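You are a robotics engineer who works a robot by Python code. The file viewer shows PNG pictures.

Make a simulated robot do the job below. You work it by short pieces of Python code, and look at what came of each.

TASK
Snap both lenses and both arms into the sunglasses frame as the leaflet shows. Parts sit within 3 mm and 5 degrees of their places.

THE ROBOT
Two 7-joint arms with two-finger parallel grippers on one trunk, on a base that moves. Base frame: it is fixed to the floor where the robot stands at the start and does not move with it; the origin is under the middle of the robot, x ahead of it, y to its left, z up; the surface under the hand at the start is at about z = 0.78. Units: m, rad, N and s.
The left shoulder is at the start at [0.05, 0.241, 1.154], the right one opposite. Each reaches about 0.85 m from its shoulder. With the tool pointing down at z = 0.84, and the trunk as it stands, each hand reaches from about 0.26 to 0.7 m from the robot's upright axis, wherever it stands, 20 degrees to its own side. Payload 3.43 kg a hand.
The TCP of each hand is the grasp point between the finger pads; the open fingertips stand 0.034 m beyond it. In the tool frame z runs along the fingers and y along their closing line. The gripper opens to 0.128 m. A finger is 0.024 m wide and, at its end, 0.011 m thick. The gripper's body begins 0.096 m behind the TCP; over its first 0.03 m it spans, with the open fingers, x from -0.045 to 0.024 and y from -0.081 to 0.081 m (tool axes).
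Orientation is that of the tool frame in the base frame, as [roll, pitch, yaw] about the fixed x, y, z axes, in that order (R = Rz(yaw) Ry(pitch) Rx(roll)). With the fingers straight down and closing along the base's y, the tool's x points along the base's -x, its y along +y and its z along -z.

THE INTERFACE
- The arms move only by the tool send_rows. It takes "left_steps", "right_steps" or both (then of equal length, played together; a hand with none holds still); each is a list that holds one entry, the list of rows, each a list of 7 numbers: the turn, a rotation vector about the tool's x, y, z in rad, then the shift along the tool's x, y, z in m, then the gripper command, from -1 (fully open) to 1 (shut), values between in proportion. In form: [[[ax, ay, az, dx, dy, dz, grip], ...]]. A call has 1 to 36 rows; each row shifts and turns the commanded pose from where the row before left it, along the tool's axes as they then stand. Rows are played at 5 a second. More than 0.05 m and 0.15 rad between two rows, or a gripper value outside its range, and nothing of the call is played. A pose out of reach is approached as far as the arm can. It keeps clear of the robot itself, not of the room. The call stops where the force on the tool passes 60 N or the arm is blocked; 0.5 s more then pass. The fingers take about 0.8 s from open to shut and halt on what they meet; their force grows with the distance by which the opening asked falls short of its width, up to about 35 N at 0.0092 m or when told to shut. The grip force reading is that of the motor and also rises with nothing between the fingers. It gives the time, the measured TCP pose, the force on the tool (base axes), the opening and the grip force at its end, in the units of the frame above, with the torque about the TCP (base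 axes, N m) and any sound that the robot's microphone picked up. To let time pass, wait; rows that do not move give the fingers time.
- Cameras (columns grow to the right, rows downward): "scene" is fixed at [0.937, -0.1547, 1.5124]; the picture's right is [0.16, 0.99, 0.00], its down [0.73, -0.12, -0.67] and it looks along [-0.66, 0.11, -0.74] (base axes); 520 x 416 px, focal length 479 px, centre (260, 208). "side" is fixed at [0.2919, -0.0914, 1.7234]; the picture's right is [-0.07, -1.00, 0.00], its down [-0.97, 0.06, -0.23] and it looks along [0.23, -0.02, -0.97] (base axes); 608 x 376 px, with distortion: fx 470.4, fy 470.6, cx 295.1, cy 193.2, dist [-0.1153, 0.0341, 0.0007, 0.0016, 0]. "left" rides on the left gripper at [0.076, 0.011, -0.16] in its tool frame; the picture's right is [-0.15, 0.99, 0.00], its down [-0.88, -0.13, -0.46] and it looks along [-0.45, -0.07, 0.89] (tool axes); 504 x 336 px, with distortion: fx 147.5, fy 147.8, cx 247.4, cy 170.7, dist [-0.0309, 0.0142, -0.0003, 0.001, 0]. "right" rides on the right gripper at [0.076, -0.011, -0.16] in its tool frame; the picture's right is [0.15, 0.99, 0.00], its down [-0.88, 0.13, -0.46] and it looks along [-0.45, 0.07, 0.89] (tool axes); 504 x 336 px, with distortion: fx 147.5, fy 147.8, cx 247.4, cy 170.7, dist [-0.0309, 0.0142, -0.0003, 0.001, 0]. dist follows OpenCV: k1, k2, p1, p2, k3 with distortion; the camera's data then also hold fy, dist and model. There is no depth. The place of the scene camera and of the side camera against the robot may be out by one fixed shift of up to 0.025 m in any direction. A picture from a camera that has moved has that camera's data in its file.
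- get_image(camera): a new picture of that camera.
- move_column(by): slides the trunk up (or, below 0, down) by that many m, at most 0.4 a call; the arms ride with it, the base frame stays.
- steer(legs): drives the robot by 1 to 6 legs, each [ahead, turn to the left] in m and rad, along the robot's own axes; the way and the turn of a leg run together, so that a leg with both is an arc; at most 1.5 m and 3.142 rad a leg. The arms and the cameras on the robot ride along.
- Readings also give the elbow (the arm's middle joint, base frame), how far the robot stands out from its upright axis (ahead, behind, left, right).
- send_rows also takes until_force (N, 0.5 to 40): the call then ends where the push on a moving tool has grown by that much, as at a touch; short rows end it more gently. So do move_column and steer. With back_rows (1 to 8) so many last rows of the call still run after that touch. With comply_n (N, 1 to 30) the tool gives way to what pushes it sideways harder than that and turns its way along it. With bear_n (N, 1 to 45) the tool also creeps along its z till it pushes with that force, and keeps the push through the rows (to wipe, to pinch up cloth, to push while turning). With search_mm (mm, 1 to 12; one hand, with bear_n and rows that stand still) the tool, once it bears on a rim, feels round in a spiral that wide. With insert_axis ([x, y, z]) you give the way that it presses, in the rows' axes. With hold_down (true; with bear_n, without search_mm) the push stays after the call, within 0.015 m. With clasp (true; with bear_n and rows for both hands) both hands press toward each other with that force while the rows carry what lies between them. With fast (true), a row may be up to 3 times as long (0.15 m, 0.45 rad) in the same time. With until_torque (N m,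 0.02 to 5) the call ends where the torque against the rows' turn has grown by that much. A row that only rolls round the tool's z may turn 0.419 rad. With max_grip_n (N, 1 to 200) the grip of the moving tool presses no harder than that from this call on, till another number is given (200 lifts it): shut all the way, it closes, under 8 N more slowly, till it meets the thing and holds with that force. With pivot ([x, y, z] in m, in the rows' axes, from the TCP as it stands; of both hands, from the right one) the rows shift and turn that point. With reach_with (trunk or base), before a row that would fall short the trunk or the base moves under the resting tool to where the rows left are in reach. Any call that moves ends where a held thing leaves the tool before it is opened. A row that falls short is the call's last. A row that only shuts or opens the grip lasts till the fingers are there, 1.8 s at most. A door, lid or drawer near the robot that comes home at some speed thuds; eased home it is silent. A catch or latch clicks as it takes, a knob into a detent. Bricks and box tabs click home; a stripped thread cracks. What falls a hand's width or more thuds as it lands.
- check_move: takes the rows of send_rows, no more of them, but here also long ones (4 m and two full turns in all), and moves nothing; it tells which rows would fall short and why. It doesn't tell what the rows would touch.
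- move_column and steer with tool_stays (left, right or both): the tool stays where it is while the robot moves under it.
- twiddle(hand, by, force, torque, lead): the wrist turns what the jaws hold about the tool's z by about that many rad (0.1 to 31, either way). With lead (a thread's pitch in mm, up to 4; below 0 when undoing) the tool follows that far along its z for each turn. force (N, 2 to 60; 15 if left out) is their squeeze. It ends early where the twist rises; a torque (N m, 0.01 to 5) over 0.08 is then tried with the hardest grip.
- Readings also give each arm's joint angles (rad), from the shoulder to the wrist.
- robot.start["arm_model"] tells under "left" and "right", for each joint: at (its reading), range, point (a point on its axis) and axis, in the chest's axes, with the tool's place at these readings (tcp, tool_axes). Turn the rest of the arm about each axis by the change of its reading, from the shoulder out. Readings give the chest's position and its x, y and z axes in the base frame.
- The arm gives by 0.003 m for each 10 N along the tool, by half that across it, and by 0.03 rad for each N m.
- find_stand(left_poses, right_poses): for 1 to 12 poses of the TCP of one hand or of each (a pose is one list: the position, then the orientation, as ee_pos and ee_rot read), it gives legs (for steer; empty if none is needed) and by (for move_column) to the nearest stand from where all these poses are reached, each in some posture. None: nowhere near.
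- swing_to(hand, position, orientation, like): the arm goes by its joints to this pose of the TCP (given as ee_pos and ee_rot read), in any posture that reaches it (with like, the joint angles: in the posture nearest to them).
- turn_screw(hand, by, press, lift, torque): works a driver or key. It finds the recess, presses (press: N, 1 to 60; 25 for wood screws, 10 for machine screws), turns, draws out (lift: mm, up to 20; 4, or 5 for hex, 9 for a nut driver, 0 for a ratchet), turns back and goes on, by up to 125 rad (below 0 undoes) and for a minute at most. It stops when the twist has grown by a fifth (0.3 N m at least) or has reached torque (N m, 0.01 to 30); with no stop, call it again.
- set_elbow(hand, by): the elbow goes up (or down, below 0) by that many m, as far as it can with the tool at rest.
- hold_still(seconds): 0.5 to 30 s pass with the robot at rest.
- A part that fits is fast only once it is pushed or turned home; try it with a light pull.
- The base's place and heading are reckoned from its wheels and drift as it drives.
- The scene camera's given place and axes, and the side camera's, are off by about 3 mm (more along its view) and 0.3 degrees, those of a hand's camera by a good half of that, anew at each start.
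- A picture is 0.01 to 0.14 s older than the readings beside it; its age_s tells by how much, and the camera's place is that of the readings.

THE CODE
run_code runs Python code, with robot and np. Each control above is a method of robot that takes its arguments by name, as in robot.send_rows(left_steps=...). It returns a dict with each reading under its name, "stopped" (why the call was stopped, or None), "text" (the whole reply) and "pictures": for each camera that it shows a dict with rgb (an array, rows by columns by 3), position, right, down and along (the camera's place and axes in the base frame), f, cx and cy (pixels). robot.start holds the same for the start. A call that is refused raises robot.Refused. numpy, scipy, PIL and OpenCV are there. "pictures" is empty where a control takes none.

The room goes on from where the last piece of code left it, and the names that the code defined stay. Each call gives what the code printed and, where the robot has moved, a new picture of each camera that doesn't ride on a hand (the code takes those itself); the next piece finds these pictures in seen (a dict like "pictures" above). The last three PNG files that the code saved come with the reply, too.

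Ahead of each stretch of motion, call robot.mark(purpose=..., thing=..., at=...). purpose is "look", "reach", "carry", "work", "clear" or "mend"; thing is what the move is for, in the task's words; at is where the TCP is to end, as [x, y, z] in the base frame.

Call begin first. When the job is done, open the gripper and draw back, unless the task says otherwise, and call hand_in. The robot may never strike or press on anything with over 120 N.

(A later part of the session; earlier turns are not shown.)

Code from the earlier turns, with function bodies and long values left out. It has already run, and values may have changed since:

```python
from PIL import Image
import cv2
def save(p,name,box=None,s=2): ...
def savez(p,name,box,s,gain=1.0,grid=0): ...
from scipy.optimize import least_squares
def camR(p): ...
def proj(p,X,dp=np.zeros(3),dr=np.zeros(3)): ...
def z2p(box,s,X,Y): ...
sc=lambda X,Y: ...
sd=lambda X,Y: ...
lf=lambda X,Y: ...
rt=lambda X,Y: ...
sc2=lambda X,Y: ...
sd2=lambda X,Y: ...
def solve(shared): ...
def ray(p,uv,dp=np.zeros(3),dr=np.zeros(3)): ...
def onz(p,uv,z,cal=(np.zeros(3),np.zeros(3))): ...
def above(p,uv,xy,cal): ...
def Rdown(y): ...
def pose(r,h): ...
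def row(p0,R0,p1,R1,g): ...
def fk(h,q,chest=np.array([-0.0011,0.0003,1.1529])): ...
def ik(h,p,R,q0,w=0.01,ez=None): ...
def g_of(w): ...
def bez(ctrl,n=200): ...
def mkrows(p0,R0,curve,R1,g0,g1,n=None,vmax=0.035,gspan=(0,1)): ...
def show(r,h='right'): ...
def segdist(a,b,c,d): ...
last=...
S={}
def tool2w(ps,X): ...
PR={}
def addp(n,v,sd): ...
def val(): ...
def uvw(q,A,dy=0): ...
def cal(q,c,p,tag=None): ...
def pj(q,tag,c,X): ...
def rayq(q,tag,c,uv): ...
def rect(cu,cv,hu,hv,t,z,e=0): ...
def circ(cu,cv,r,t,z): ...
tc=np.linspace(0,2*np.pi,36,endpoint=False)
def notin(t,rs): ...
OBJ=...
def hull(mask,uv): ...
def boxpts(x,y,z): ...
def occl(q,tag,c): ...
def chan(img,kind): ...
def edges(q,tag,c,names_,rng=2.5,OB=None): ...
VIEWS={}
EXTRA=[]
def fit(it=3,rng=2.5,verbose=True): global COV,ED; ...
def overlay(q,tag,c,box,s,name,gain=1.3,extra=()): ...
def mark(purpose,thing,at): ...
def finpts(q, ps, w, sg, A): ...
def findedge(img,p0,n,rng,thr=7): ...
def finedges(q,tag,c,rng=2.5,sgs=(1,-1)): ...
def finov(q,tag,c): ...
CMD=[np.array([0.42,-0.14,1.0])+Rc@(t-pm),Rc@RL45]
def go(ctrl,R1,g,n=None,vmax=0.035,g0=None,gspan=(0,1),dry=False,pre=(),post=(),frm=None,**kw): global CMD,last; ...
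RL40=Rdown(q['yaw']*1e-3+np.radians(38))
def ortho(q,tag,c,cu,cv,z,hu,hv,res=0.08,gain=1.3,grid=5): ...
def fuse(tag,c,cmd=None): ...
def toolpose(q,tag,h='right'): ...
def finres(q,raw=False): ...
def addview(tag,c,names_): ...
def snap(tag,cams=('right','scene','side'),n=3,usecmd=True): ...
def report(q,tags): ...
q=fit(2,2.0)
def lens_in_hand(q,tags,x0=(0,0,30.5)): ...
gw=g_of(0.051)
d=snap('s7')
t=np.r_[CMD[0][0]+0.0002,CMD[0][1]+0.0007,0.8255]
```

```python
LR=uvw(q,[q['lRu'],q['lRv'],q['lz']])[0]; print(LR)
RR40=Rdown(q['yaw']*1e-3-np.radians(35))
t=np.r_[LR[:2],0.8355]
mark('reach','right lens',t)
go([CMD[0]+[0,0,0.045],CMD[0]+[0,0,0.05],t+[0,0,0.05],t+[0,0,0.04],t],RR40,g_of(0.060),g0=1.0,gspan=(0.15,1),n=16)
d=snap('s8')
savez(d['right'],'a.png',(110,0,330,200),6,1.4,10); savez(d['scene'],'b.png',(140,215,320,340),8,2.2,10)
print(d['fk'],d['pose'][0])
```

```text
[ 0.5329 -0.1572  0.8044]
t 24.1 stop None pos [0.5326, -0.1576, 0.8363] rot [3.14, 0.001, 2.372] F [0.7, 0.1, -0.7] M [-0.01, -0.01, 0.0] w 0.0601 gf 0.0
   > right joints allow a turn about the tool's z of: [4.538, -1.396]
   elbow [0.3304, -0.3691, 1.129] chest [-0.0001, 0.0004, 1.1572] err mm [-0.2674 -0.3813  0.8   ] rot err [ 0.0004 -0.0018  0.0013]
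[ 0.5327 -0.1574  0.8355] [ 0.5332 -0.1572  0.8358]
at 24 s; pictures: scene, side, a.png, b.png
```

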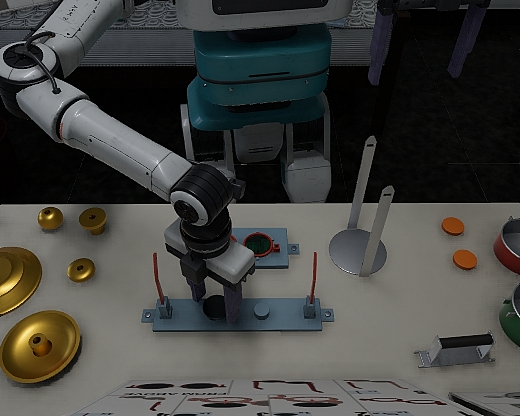

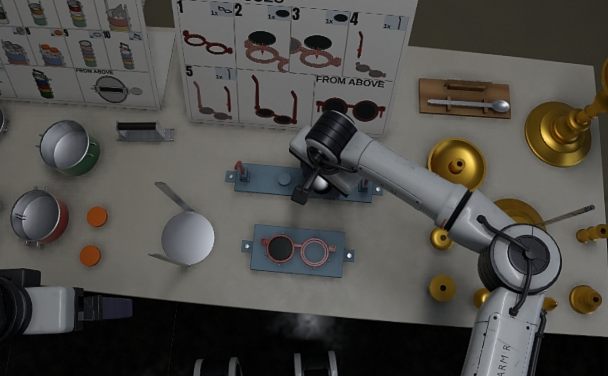

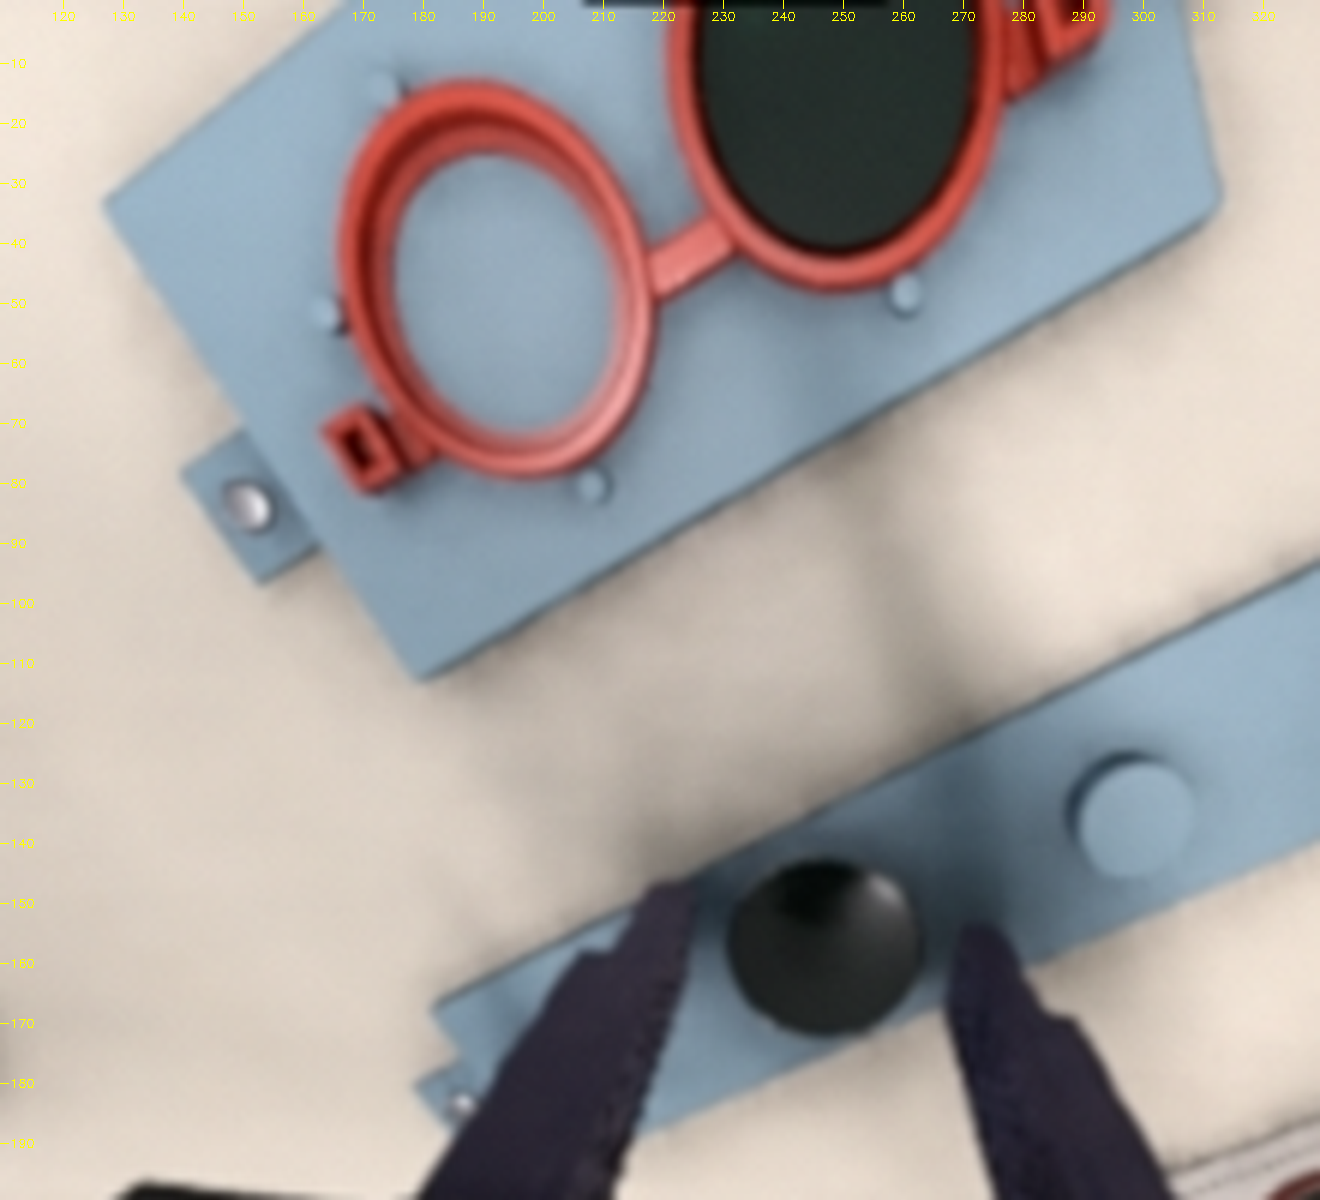

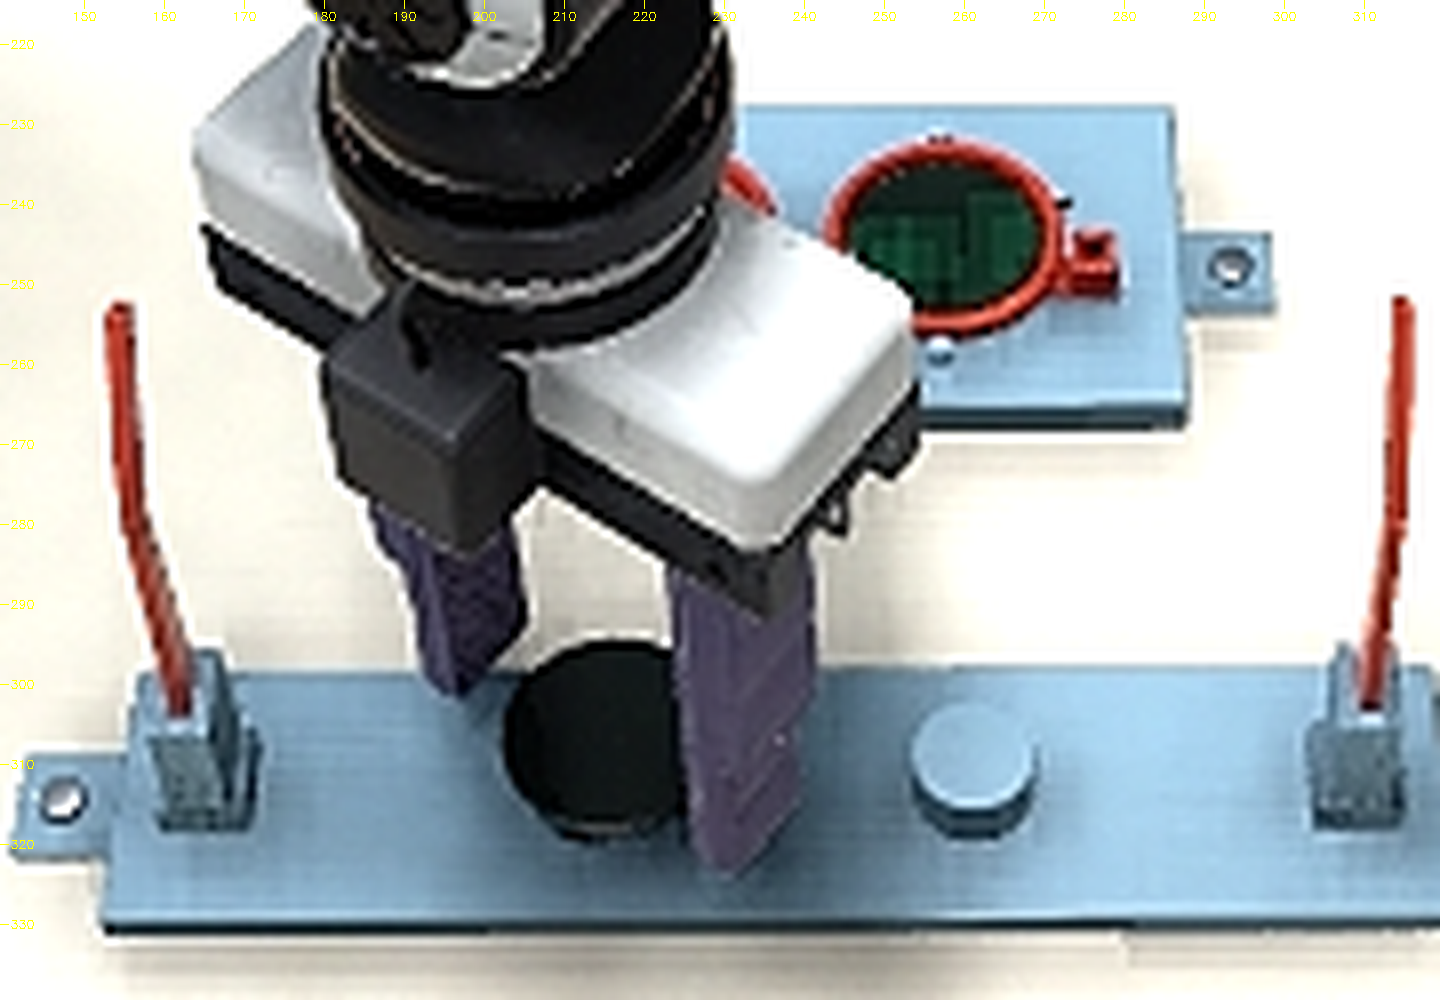

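```python
def fr(q,ep,A):
    A=np.atleast_2d(np.array(A,float)); y=q[ep+'yaw']*1e-3
    return uvw(q,np.stack([q[ep+'u']+A[:,0]-y*A[:,1],q[ep+'v']+A[:,1]+y*A[:,0],A[:,2]],1))
def epoch(ep,init=(0,0,0)):
    addp(ep+'u',init[0],2); addp(ep+'v',init[1],2); addp(ep+'yaw',init[2],25)
    for sn,sg in(('L',1),('R',-1)):
        OBJ[ep+'ro'+sn]=(lambda q,t,l,e=0,sg=sg:fr(q,ep,circ(0,sg*q['rimv'],q['ro']+e,t,q['jz']+l*q['rh'])),notin(tc,[(45,95),(265,315)]),'rim')
        OBJ[ep+'ri'+sn]=(lambda q,t,l,e=0,sg=sg:fr(q,ep,circ(0,sg*q['rimv'],q['ri']-e,t,q['jz']+l*q['lh'])),tc,'rim')
epoch('B',(0,0.7,0))
addview('s8','right',['jig','rack','lensR','BroL','BroR','BriR']); addview('s8','side',['jig','BroL','BroR','BriR'])
q=val(); finedges(q,'s8','scene',1.5); finedges(q,'s8','right',1.5)
EXTRA[:]=[finres,lambda q:[(q['zt']+q['jz']+q['rh']+q['ft']-831.8)/0.5]]
q=fit(2,2.0); report(q,['s3','s4','s5','s8'])
LR=uvw(q,[q['lRu'],q['lRv'],q['lz']])[0]; ps=toolpose(q,'s8'); print(LR,'in tool',1e3*ps[1].T@(LR-ps[0]))
RIM=fr(q,'B',[0,-q['rimv'],q['jz']+q['rh']])[0]; print(RIM)
overlay(q,'s8','right',(110,0,330,200),6,'a.png',1.3,finov(q,'s8','right'))
```

```text
cost 190.75028711108988 2173
ox=404.26±0.35, oy=-101.01±0.32, yaw=-159.42±1.78, zt=781.12±0.65, ju=0.32±0.09, jv=-0.01±0.13, jhu=44.50±0.16, jhv=89.24±0.26, jz=10.98±0.48, fyaw=-0.16±1.64, ru=139.67±0.29, rv=0.18±0.28, rhu=29.94±0.18, rhv=139.64±0.41, rz=5.23±0.66, ryaw=1.25±1.46, lLu=142.49±0.32, lLv=45.82±0.25, lRu=136.07±0.34, lRv=-35.08±0.27, lr=22.16±0.22, lz=23.58±0.50, lt=2.62±0.46, rimv=33.43±0.08, ro=27.09±0.12, rh=5.62±0.29, ri=20.92±0.12, lh=1.61±0.39, scenep0=0.33±1.78, scener0=0.22±2.04, scenep1=0.91±1.81, scener1=1.44±1.72, scenep2=-4.21±2.58, scener2=0.08±1.36, scenepp=-0.28±0.24, scenebplate=-0.02±0.11, sceneblens=0.10±0.14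, scenebrim=0.20±0.06, sidep0=0.11±1.79, sider0=1.17±2.60, sidep1=1.53±1.84, sider1=-0.72±2.40, sidep2=0.92±2.46, sider2=-2.37±1.78, sidepp=-0.28±0.25, sidebplate=0.28±0.09, sideblens=0.19±0.13, sidebrim=0.38±0.06, leftp0=-0.18±0.54, leftr0=0.37±2.43, leftp1=2.16±0.63, leftr1=3.03±2.15, leftp2=0.51±1.04, leftr2=-0.22±1.95, leftpp=-0.21±0.23, leftbplate=0.04±0.11, leftblens=-0.00±0.25, leftbrim=0.42±0.06, rightp0=-0.60±0.35, rightr0=-1.75±1.80, rightp1=-2.27±0.44, rightr1=-4.20±1.38, rightp2=0.56±0.62, rightr2=1.05±1.32, rightpp=-0.31±0.17, rightbplate=0.08±0.10, rightblens=-0.07±0.11, rightbrim=0.33±0.08, sh0=11.73±2.37, sh1=2.55±2.04, sh2=-13.37±2.77, fw=11.66±0.15, ft=33.97±0.39, fg=0.61±0.19, scenebfin=0.03±0.12, sidebfin=-0.00±0.25, leftbfin=-0.01±0.17, rightbfin=-0.26±0.14, Bu=-0.30±0.14, Bv=0.76±0.16, Byaw=-16.42±3.08
s3 est [551.5 -77.7 833.8] ee- [ 0.1 -0.7 -1.3] cam- [-1.5 -1.1 -0. ] cmd- [ 0.3 -0.5  0.7] fk- [-1.7 -0.1 -0.5]
s4 est [551.9 -79.1 833.8] ee- [-0.4 -0.4  1.1] cam- [ 0.1 -0.9 -1.5] cmd- [0.2 0.5 1.7] fk- [-1.6  0.4 -0.5]
s5 est [409.9 -68.3 843. ] ee- [-0.6  0.3  0.5] cam- [ 0.8 -0.2 -1.1] cmd- [-0.4  0.2  1. ] fk- [-0.6 -0.6 -0.1]
s8 est [ 532.5 -157.5  836.3] ee- [ 0.1 -0.1  0. ] cam- [ 1.5  0.6 -0.7] cmd- [ 0.3  0.3 -0.8] fk- [ 0.2  0.1 -0.8]
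[ 0.533  -0.1572  0.8047] in tool [-0.1309  0.5547 31.5585]
[ 0.3982 -0.1331  0.7977]
at 24 s; pictures: a.png
```

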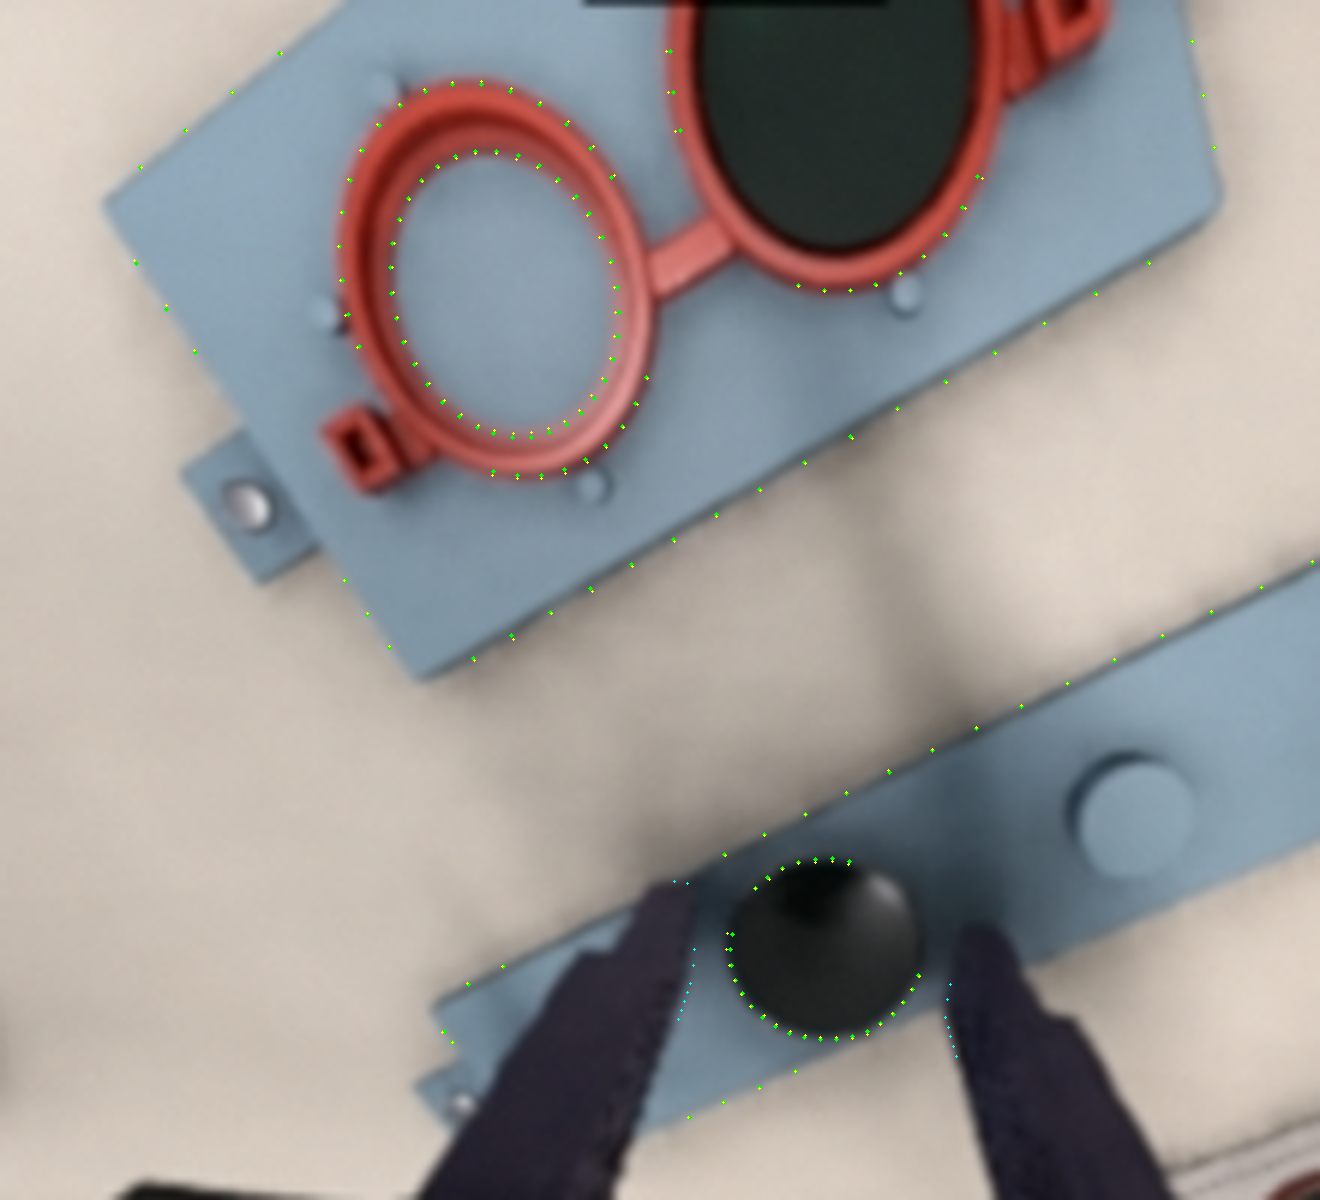

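```python
t=CMD[0]+[0.0002,0.0002,-0.0016]
mark('reach','right lens',t)
go([t],RR40,1.0,n=2,post=[1,1],max_grip_n=15)
if 0.040<last['right_gripper_width']<0.048:
    snap('s9')
    t2=np.r_[RIM[:2],RIM[2]+0.034+0.011]
    mark('carry','right lens',t2)
    go([t+[0,0,0.045],t2+[0,0,0.035],t2],RR40,1.0,vmax=0.028)
    d=snap('s10')
    addview('s10','right',['jig','rack','BroL']); q=val(); finedges(q,'s10','scene',1.5)
    q=fit(2,2.0,False); report(q,['s8','s10']); print(S['s9']['fk'])
    v,pts=lens_in_hand(q,[('s10','right',np.radians(np.arange(115,215,8.))),('s10','scene',np.radians(np.arange(-110,-35,8.)))],(0,0,30.3))
    ps=toolpose(q,'s10'); c=tool2w(ps,v[:3]*1e-3)[0]; RIM=fr(q,'B',[0,-q['rimv'],q['jz']+q['rh']])[0]; print('lens',c,'rim',RIM,(RIM-c)*1e3)
    overlay(q,'s10','right',(195,105,315,200),11,'a.png',1.8,[pts(v,'s10',tc,1),OBJ['BroR'][0](q,tc,1),OBJ['BroR'][0](q,tc,0)])
    overlay(q,'s10','scene',(185,215,255,270),16,'b.png',2.2,[pts(v,'s10',tc,1),OBJ['BroR'][0](q,tc,1)])
```

```text
t 26.1 stop None pos [0.5338, -0.1564, 0.8356] rot [3.138, 0.003, 2.372] F [-1.0, -0.6, 2.9] M [-0.04, 0.01, 0.01] w 0.0449 gf 12.6
   > right joints allow a turn about the tool's z of: [4.538, -1.396]
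   elbow [0.3279, -0.3718, 1.1283] chest [-0.0003, 0.0004, 1.1572] err mm [0.7326 0.6187 1.7   ] rot err [ 0.0005 -0.0047  0.0013]
t 28.3 stop None pos [0.3994, -0.133, 0.8428] rot [3.138, 0.003, 2.372] F [-0.2, 0.1, -0.8] M [0.01, -0.01, -0.02] w 0.0449 gf 12.1
   > right joints allow a turn about the tool's z of: [4.014, -1.92]
   elbow [0.3077, -0.4128, 1.1358] chest [0.0008, 0.0004, 1.1534] err mm [1.1681 0.1354 0.0809] rot err [ 0.0005 -0.0047  0.0013]
s8 est [ 532.5 -157.5  836.2] ee- [ 0.1 -0.1  0.1] cam- [ 1.5  0.6 -0.6] cmd- [ 0.3  0.3 -0.7] fk- [ 0.2  0.1 -0.8]
s10 est [ 399.  -133.5  842.8] ee- [0.4 0.5 0. ] cam- [-0.2  0.2 -0.4] cmd- [-0.8  0.4 -0. ] fk- [ 1.   0.5 -0.4]
[ 0.5326 -0.1565  0.835 ]
lens in hand [ 0.2308  0.0324 30.5677  0.008 ] res [-0.1 -0.2  0.   0.   0.   0.1  0.1 -0.1  0.1 -0.   0.1  0.  -0.   0.2 -0.3 -0.3 -0.1  0.3 -0.1  0.1 -0.2  0.2  0.1  0.1  0.   0.1  0. ]
lens [ 0.3989 -0.1334  0.8122] rim [ 0.3982 -0.133   0.7976] [ -0.7652   0.3076 -14.5978]
at 28 s; pictures: scene, side, a.png, b.png
```

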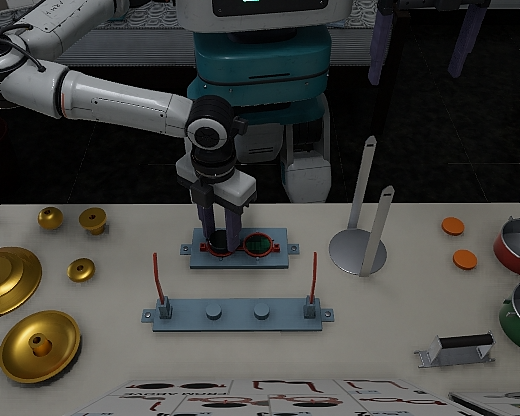

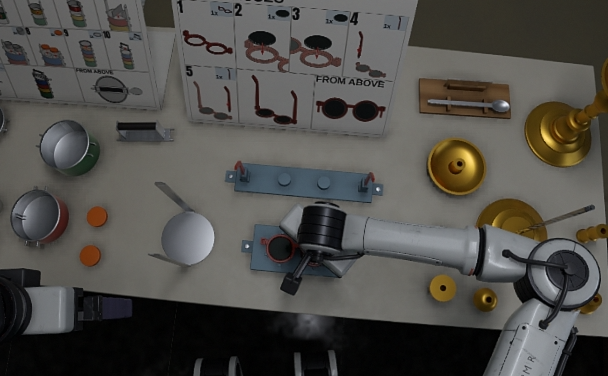

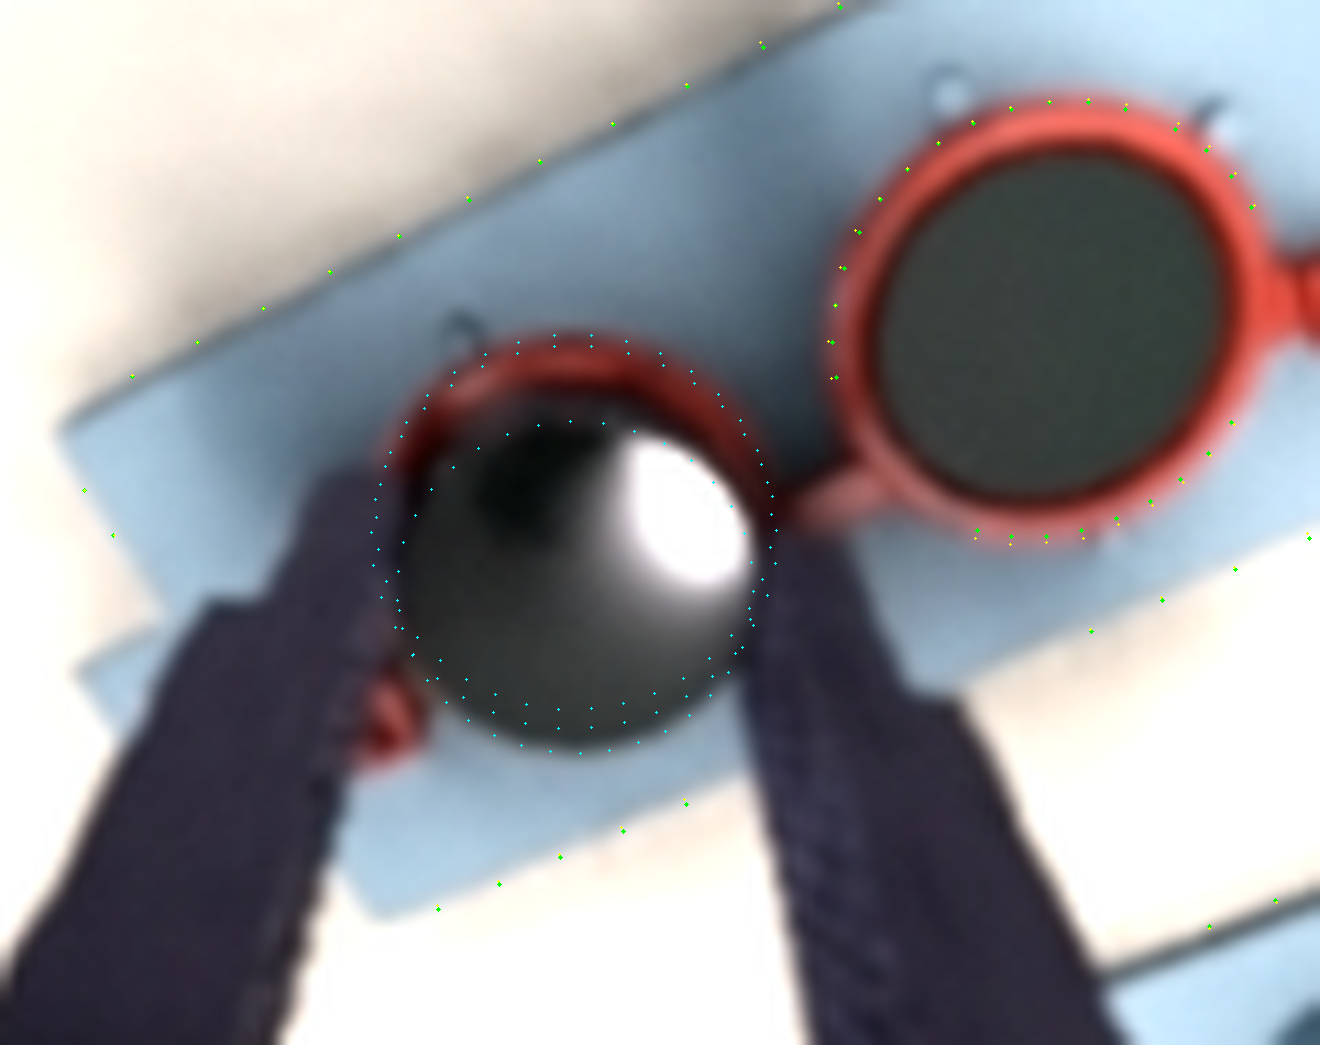

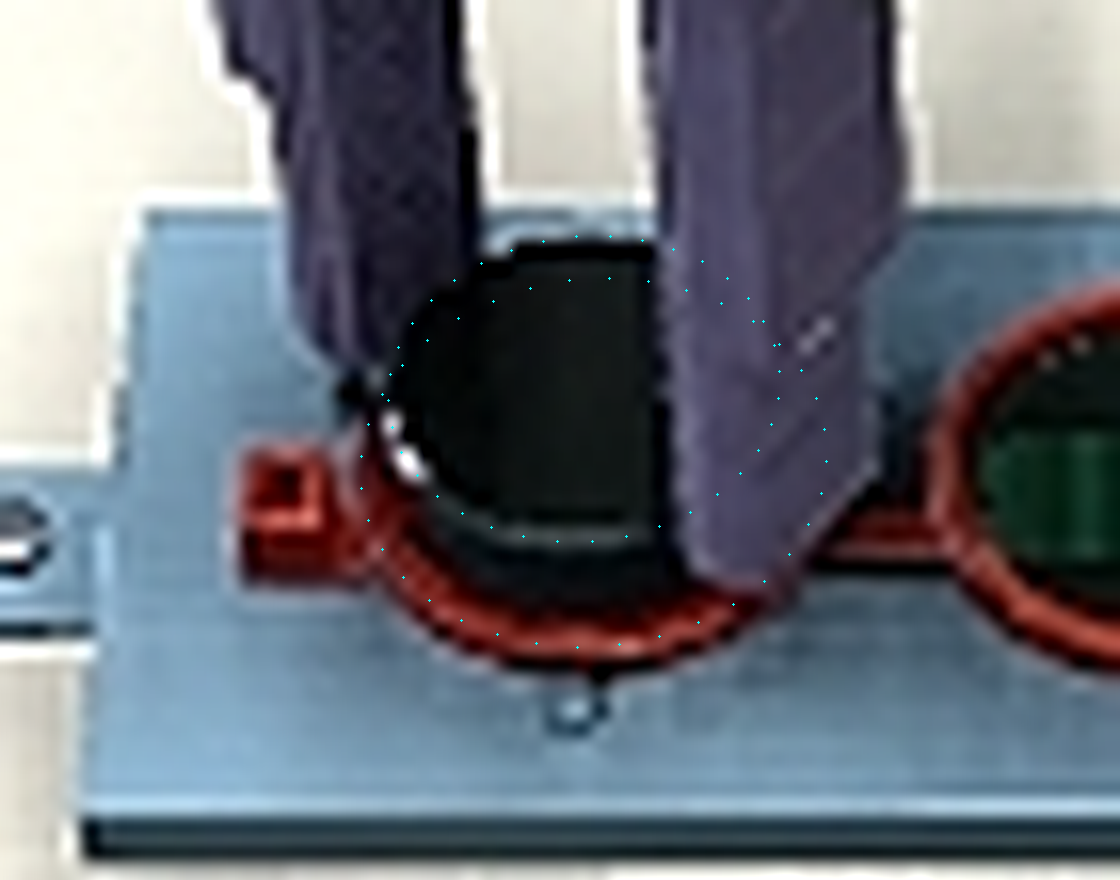

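```python
t=np.r_[CMD[0][0]-0.0007,CMD[0][1]+0.0003,0.8316]
mark('carry','right lens',t)
go([t],RR40,1.0,n=5,until_force=3)
d=snap('s11',usecmd=False); dd=(d['fk']-S['s10']['fk'])*1e3; print(dd)
if not last['stopped'] and np.hypot(dd[0]+0.77,dd[1]-0.3)<0.8 and dd[2]<-9.5:
    t=CMD[0]+[0,0,0.008]
    mark('clear','right lens',t)
    go([t],RR40,gw,n=3,pre=[gw])
    d=snap('s12')
savez(d['right'],'a.png',(200,105,320,195),11,1.8,10); savez(d['scene'],'b.png',(185,215,295,270),13,2.5,5)
print(d['fk'],d['pose'][0])
```

```text
t 29.6 stop None pos [0.3982, -0.1335, 0.8316] rot [3.14, 0.001, 2.372] F [-1.3, -0.5, 3.8] M [0.02, 0.08, -0.01] w 0.0449 gf 12.8
   > right joints allow a turn about the tool's z of: [4.014, -1.92]
   elbow [0.3075, -0.4148, 1.1309] chest [0.0006, 0.0003, 1.1535] err mm [ 0.6681 -0.6646  0.    ] rot err [ 0.0004 -0.0018  0.0013]
[ -1.5549  -0.2704 -10.9682]
[ 0.3985 -0.1333  0.8314] [ 0.398  -0.1332  0.8312]
at 30 s; pictures: scene, side, a.png, b.png
```

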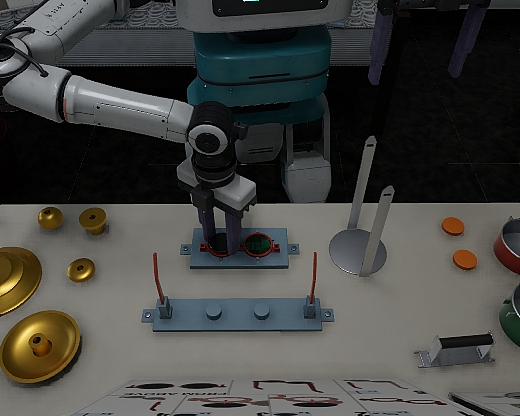

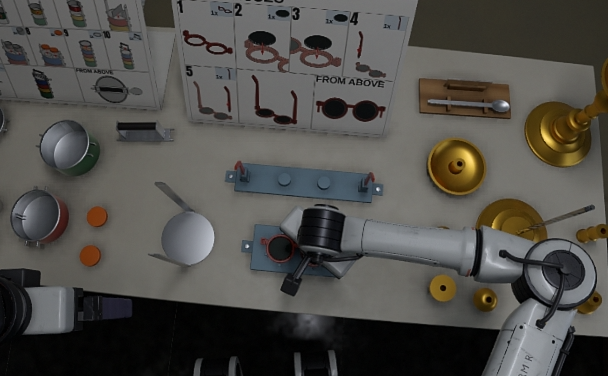

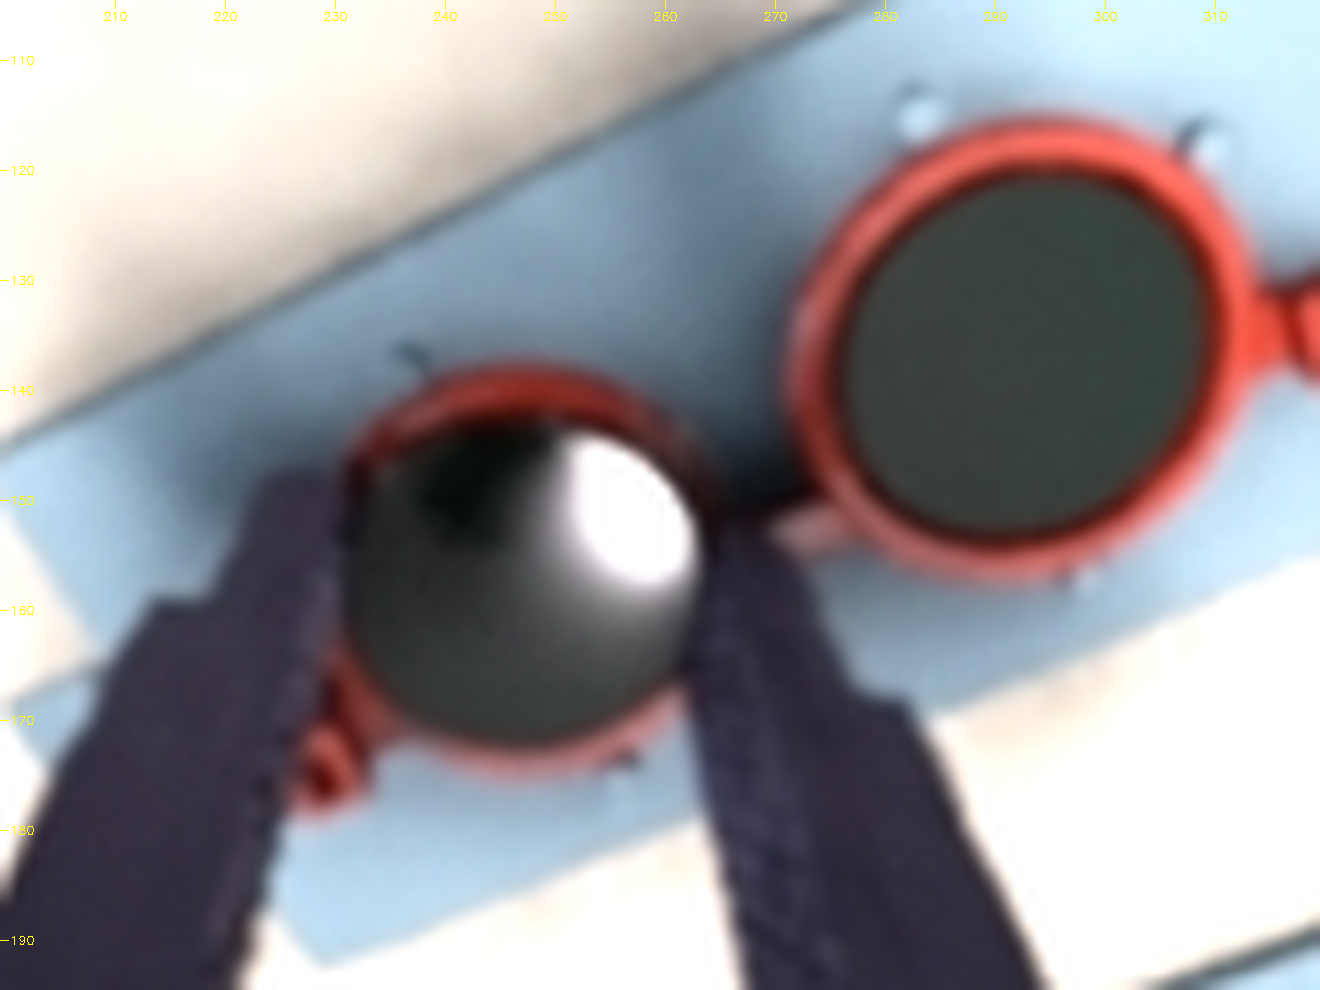

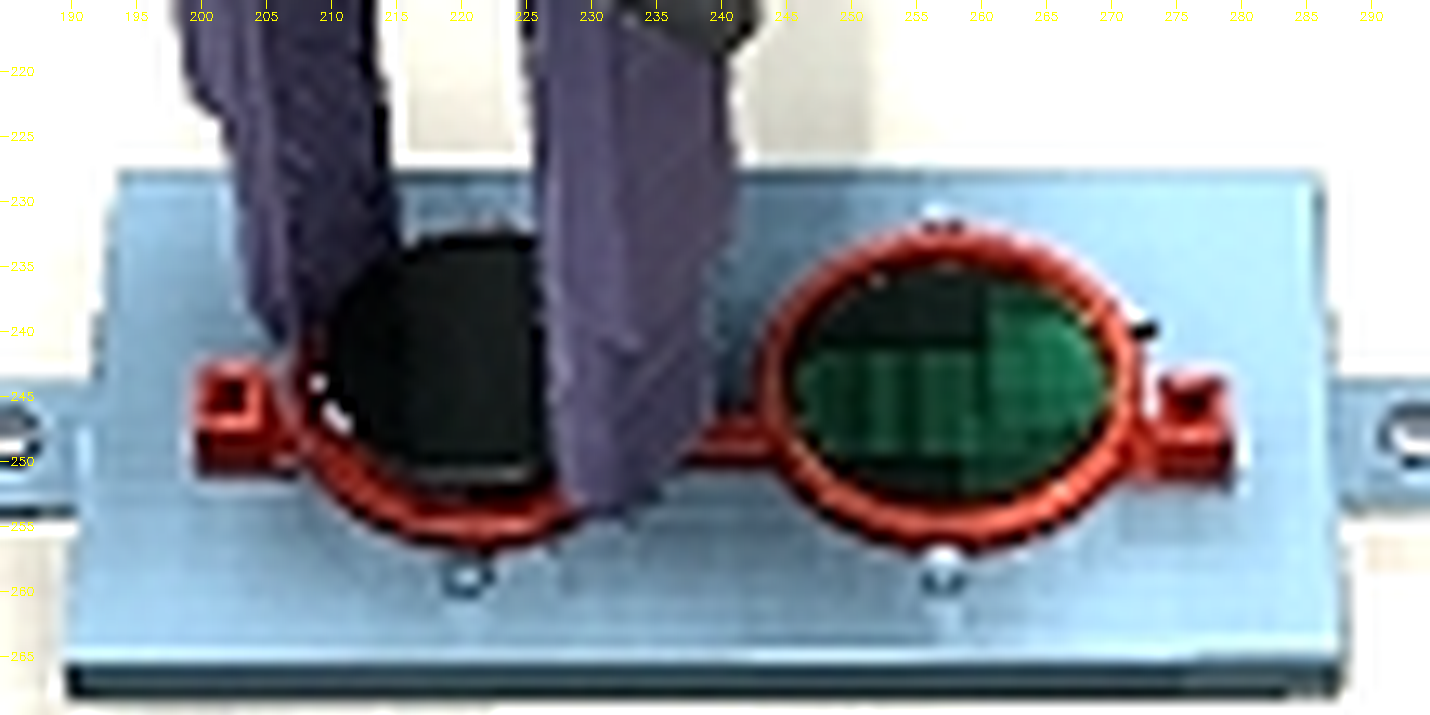

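```python
def qfit(views,prefixes,extra=(),it=2,rng=2.0):
    global ED
    keys=[k for k in PR if any(k.startswith(p) for p in prefixes)]; mu=np.array([PR[k][1] for k in keys]); sd_=np.array([PR[k][2] for k in keys])
    for _ in range(it):
        q0=val(); E_=[e for (tag,c) in views for e in edges(q0,tag,c,VIEWS[(tag,c)],rng)]
        def res(v):
            q=dict(q0); q.update(zip(keys,v)); r=[]
            for tag,c,n,t,lv,nn,E in E_:
                x=(((pj(q,tag,c,OBJ[n][0](q,t,lv))-E)*nn).sum(1)+q[c+'b'+OBJ[n][2]])/0.25
                r.append(0.5*np.sign(x)*np.sqrt(2*np.log1p(x*x/2)))
            for f in extra: r.append(np.ravel(f(q)))
            return np.r_[np.concatenate(r),(v-mu)/sd_]
        s=least_squares(res,np.array([PR[k][0] for k in keys],float),x_scale=sd_)
        for k,v in zip(keys,s.x): PR[k][0]=v
        rng=1.4
    ED=[e for e in ED if (e[0],e[1]) not in views]+E_
    print({k:round(float(PR[k][0]),2) for k in keys}); return val()
addview('s11','right',['jig','rack','BroL'])
q=qfit([('s11','right')],['s11right']); report(q,['s11'])
ps=toolpose(q,'s11'); c=tool2w(ps,v[:3]*1e-3)[0]; print('lens',c,'rim',RIM,(RIM-c)*1e3)
```

```text
{'s11rightp0': 0.08, 's11rightr0': 0.05, 's11rightp1': -0.02, 's11rightr1': -0.03, 's11rightp2': 0.08, 's11rightr2': 0.72}
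s11 est [ 398.1 -133.2  831.3] ee- [ 0.1 -0.3  0.3] cam- [-0.3  0.3 -0.5] cmd- [-0.5  0.4  0.3] fk- [ 0.4 -0.1  0.1]
lens [ 0.3979 -0.133   0.8007] rim [ 0.3982 -0.133   0.7976] [ 0.2487 -0.017  -3.129 ]
at 30 s; pictures: none, as the robot has not moved
```

```python
t=CMD[0]+[0.0003,0,0.008]
mark('clear','right lens',t)
go([t],RR40,gw,n=3,pre=[gw])
d=snap('s12')
savez(d['right'],'a.png',(200,105,320,195),11,1.8,10); savez(d['scene'],'b.png',(185,215,295,270),13,2.5,5)
```

```text
t 31.6 stop None pos [0.3966, -0.1334, 0.8408] rot [3.14, 0.003, 2.372] F [0.3, 0.0, 0.7] M [0.03, -0.01, -0.02] w 0.0507 gf 0.1
   > right joints allow a turn about the tool's z of: [4.014, -1.92]
   elbow [0.3069, -0.4149, 1.1355] chest [0.0008, 0.0003, 1.1534] err mm [-1.2319 -0.5646  1.2   ] rot err [-0.0009 -0.0033  0.0013]
at 32 s; pictures: scene, side, a.png, b.png
```

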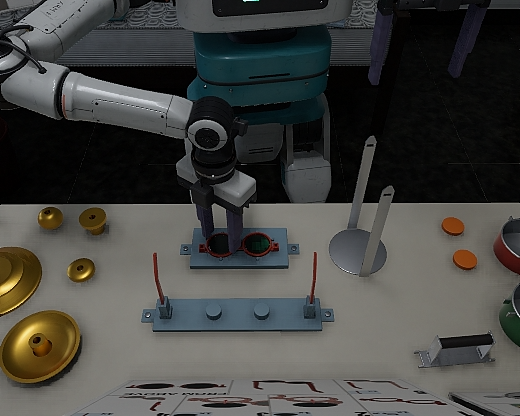

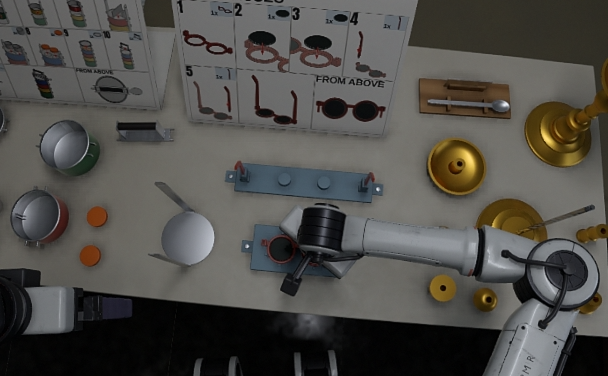

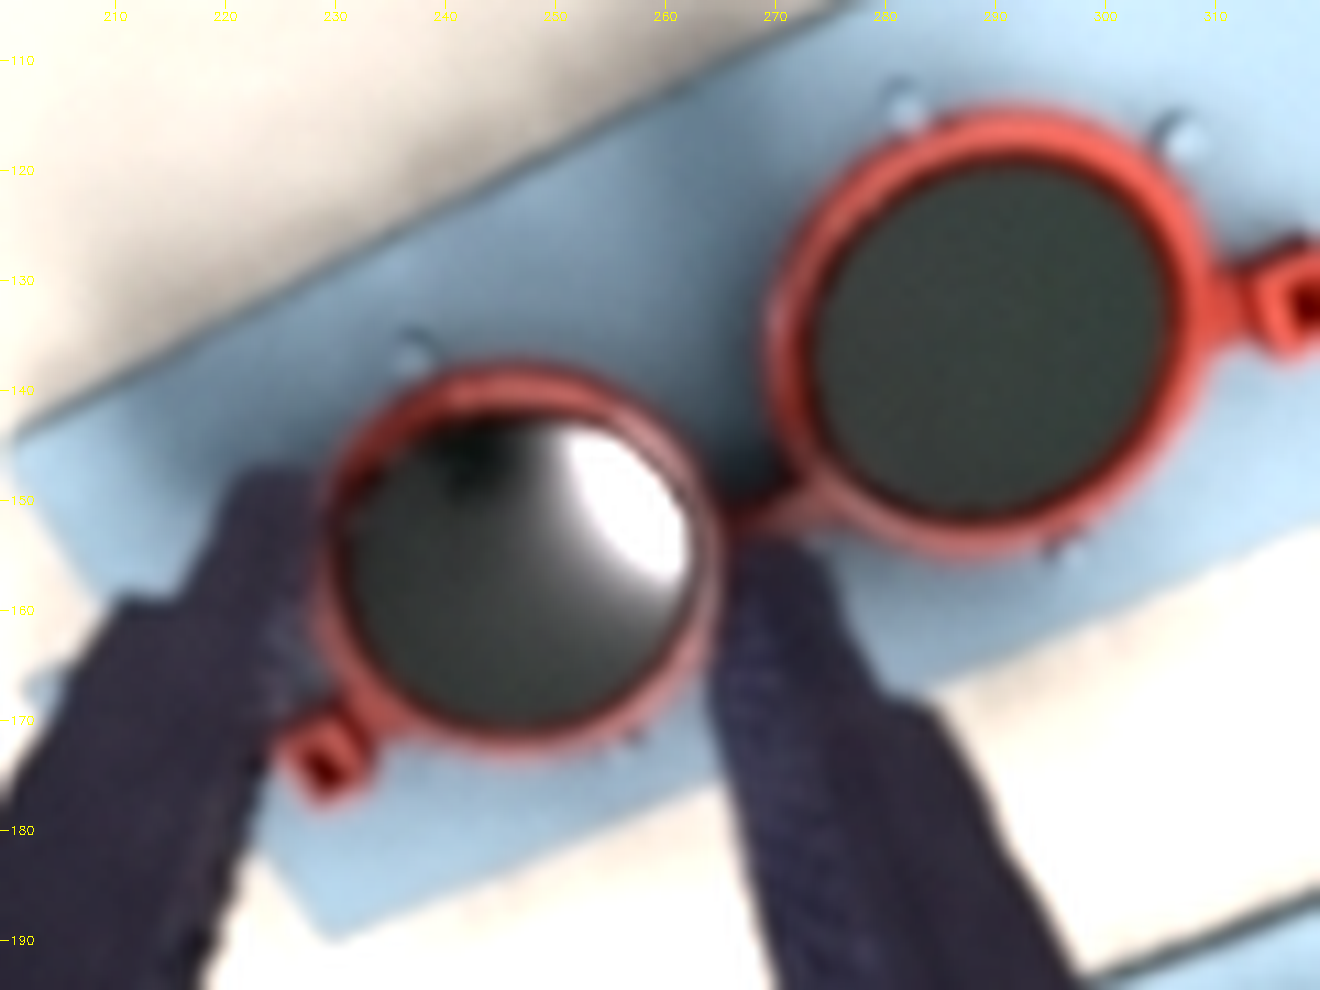

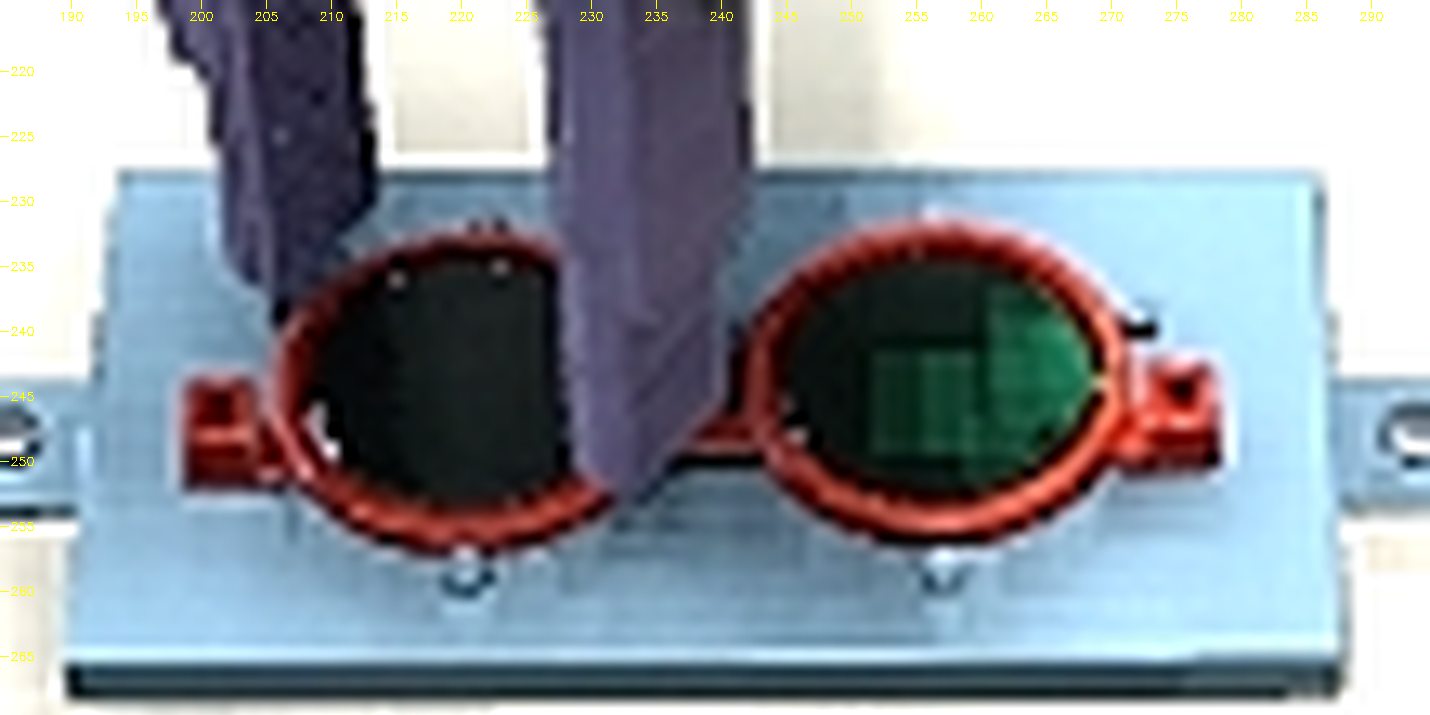

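```python
epoch('C',(0,-0.7,15))
addview('s12','right',['jig','rack','CroL','CroR']); addview('s12','scene',['CroL','CroR'])
q=qfit([('s12','right'),('s12','scene')],['s12right','C'])
RIM=fr(q,'C',[0,-q['rimv'],q['jz']+q['rh']])[0]; print(RIM)
t=np.r_[RIM[0]-0.0003,RIM[1],0.8255]
mark('work','right lens',t)
go([t],RR40,1.0,n=9,pre=[1],until_force=22,max_grip_n=200)
print(fk('right',last['right_joint angles'],np.array(last['chest position']))[0])
```

```text
{'Cu': -0.08, 'Cv': -0.92, 'Cyaw': 19.71, 's12rightp0': 0.52, 's12rightr0': 0.25, 's12rightp1': -0.06, 's12rightr1': 0.27, 's12rightp2': -0.37, 's12rightr2': 0.3}
[ 0.3993 -0.1349  0.7976]
t 34.5 stop None pos [0.3977, -0.1328, 0.8301] rot [3.139, 0.001, 2.373] F [-2.8, 2.5, 14.4] M [0.07, 0.16, -0.04] w 0.0 gf 22.7
   > right joints allow a turn about the tool's z of: [4.014, -1.92]
   > heard: snap
   elbow [0.3024, -0.413, 1.1318] chest [-0.0008, 0.001, 1.1542] err mm [-1.2575  2.1362  4.6   ] rot err [ 0.0012 -0.0025  0.0023]
[ 0.3992 -0.1334  0.831 ]
at 35 s; pictures: scene, side
```

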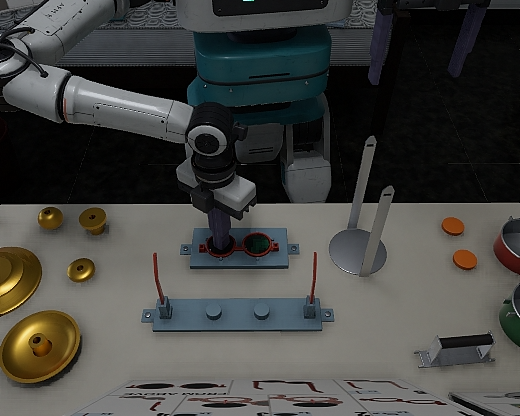

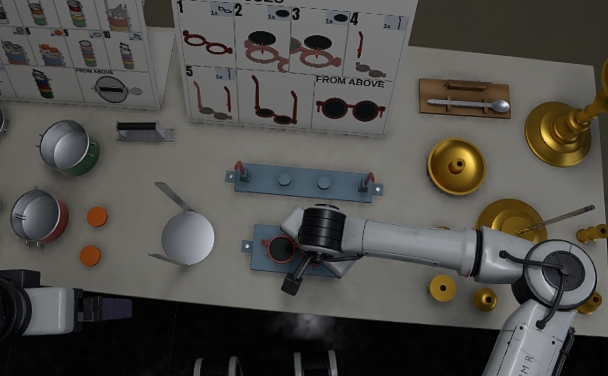

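```python
def sideview(q,tag,c,v0,u0,u1,z0,z1,res=0.15,gain=1.5):
    us=np.arange(u0,u1,res); zs=np.arange(z1,z0,-res); ZZ,UU_=np.meshgrid(zs,us,indexing='ij')
    uv=pj(q,tag,c,uvw(q,np.stack([UU_.ravel(),np.full(UU_.size,v0),ZZ.ravel()],1))).reshape(len(zs),len(us),2).astype(np.float32)
    im=np.clip(cv2.remap(np.asarray(S[tag][c]['rgb'],np.float32),uv[...,0],uv[...,1],cv2.INTER_LANCZOS4)*gain,0,255).astype(np.uint8)
    for z in range(0,int(z1),10):
        Y=int((z1-z)/res); cv2.putText(im,str(z),(2,Y+4),0,0.35,(0,0,255))
        for u in range(int(np.ceil(u0/10))*10,int(u1),10): cv2.circle(im,(int((u-u0)/res),Y),1,(0,0,255),-1)
    for u in range(int(np.ceil(u0/10))*10,int(u1),10): cv2.putText(im,str(u),(int((u-u0)/res)-10,12),0,0.35,(0,0,255))
    cv2.putText(im,tag+c,(30,30),0,0.5,(0,128,0)); return im
Image.fromarray(np.hstack([sideview(q,t_,c,120,105,160,0,155) for t_,c in(('s8','right'),('s10','right'),('s5','right'),('s2','right'))])).save('a.png')
Image.fromarray(np.hstack([sideview(q,t_,c,-120,105,160,0,155) for t_,c in(('s2','right'),('s5','right'),('s10','right'),('s1','scene'))])).save('b.png')
Image.fromarray(np.hstack([np.asarray(S[t_]['right']['rgb']).astype(np.uint8) for t_ in('s8','s10','s5')])).save('c.png')
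```

```text
at 35 s; pictures: a.png, b.png, c.png
```

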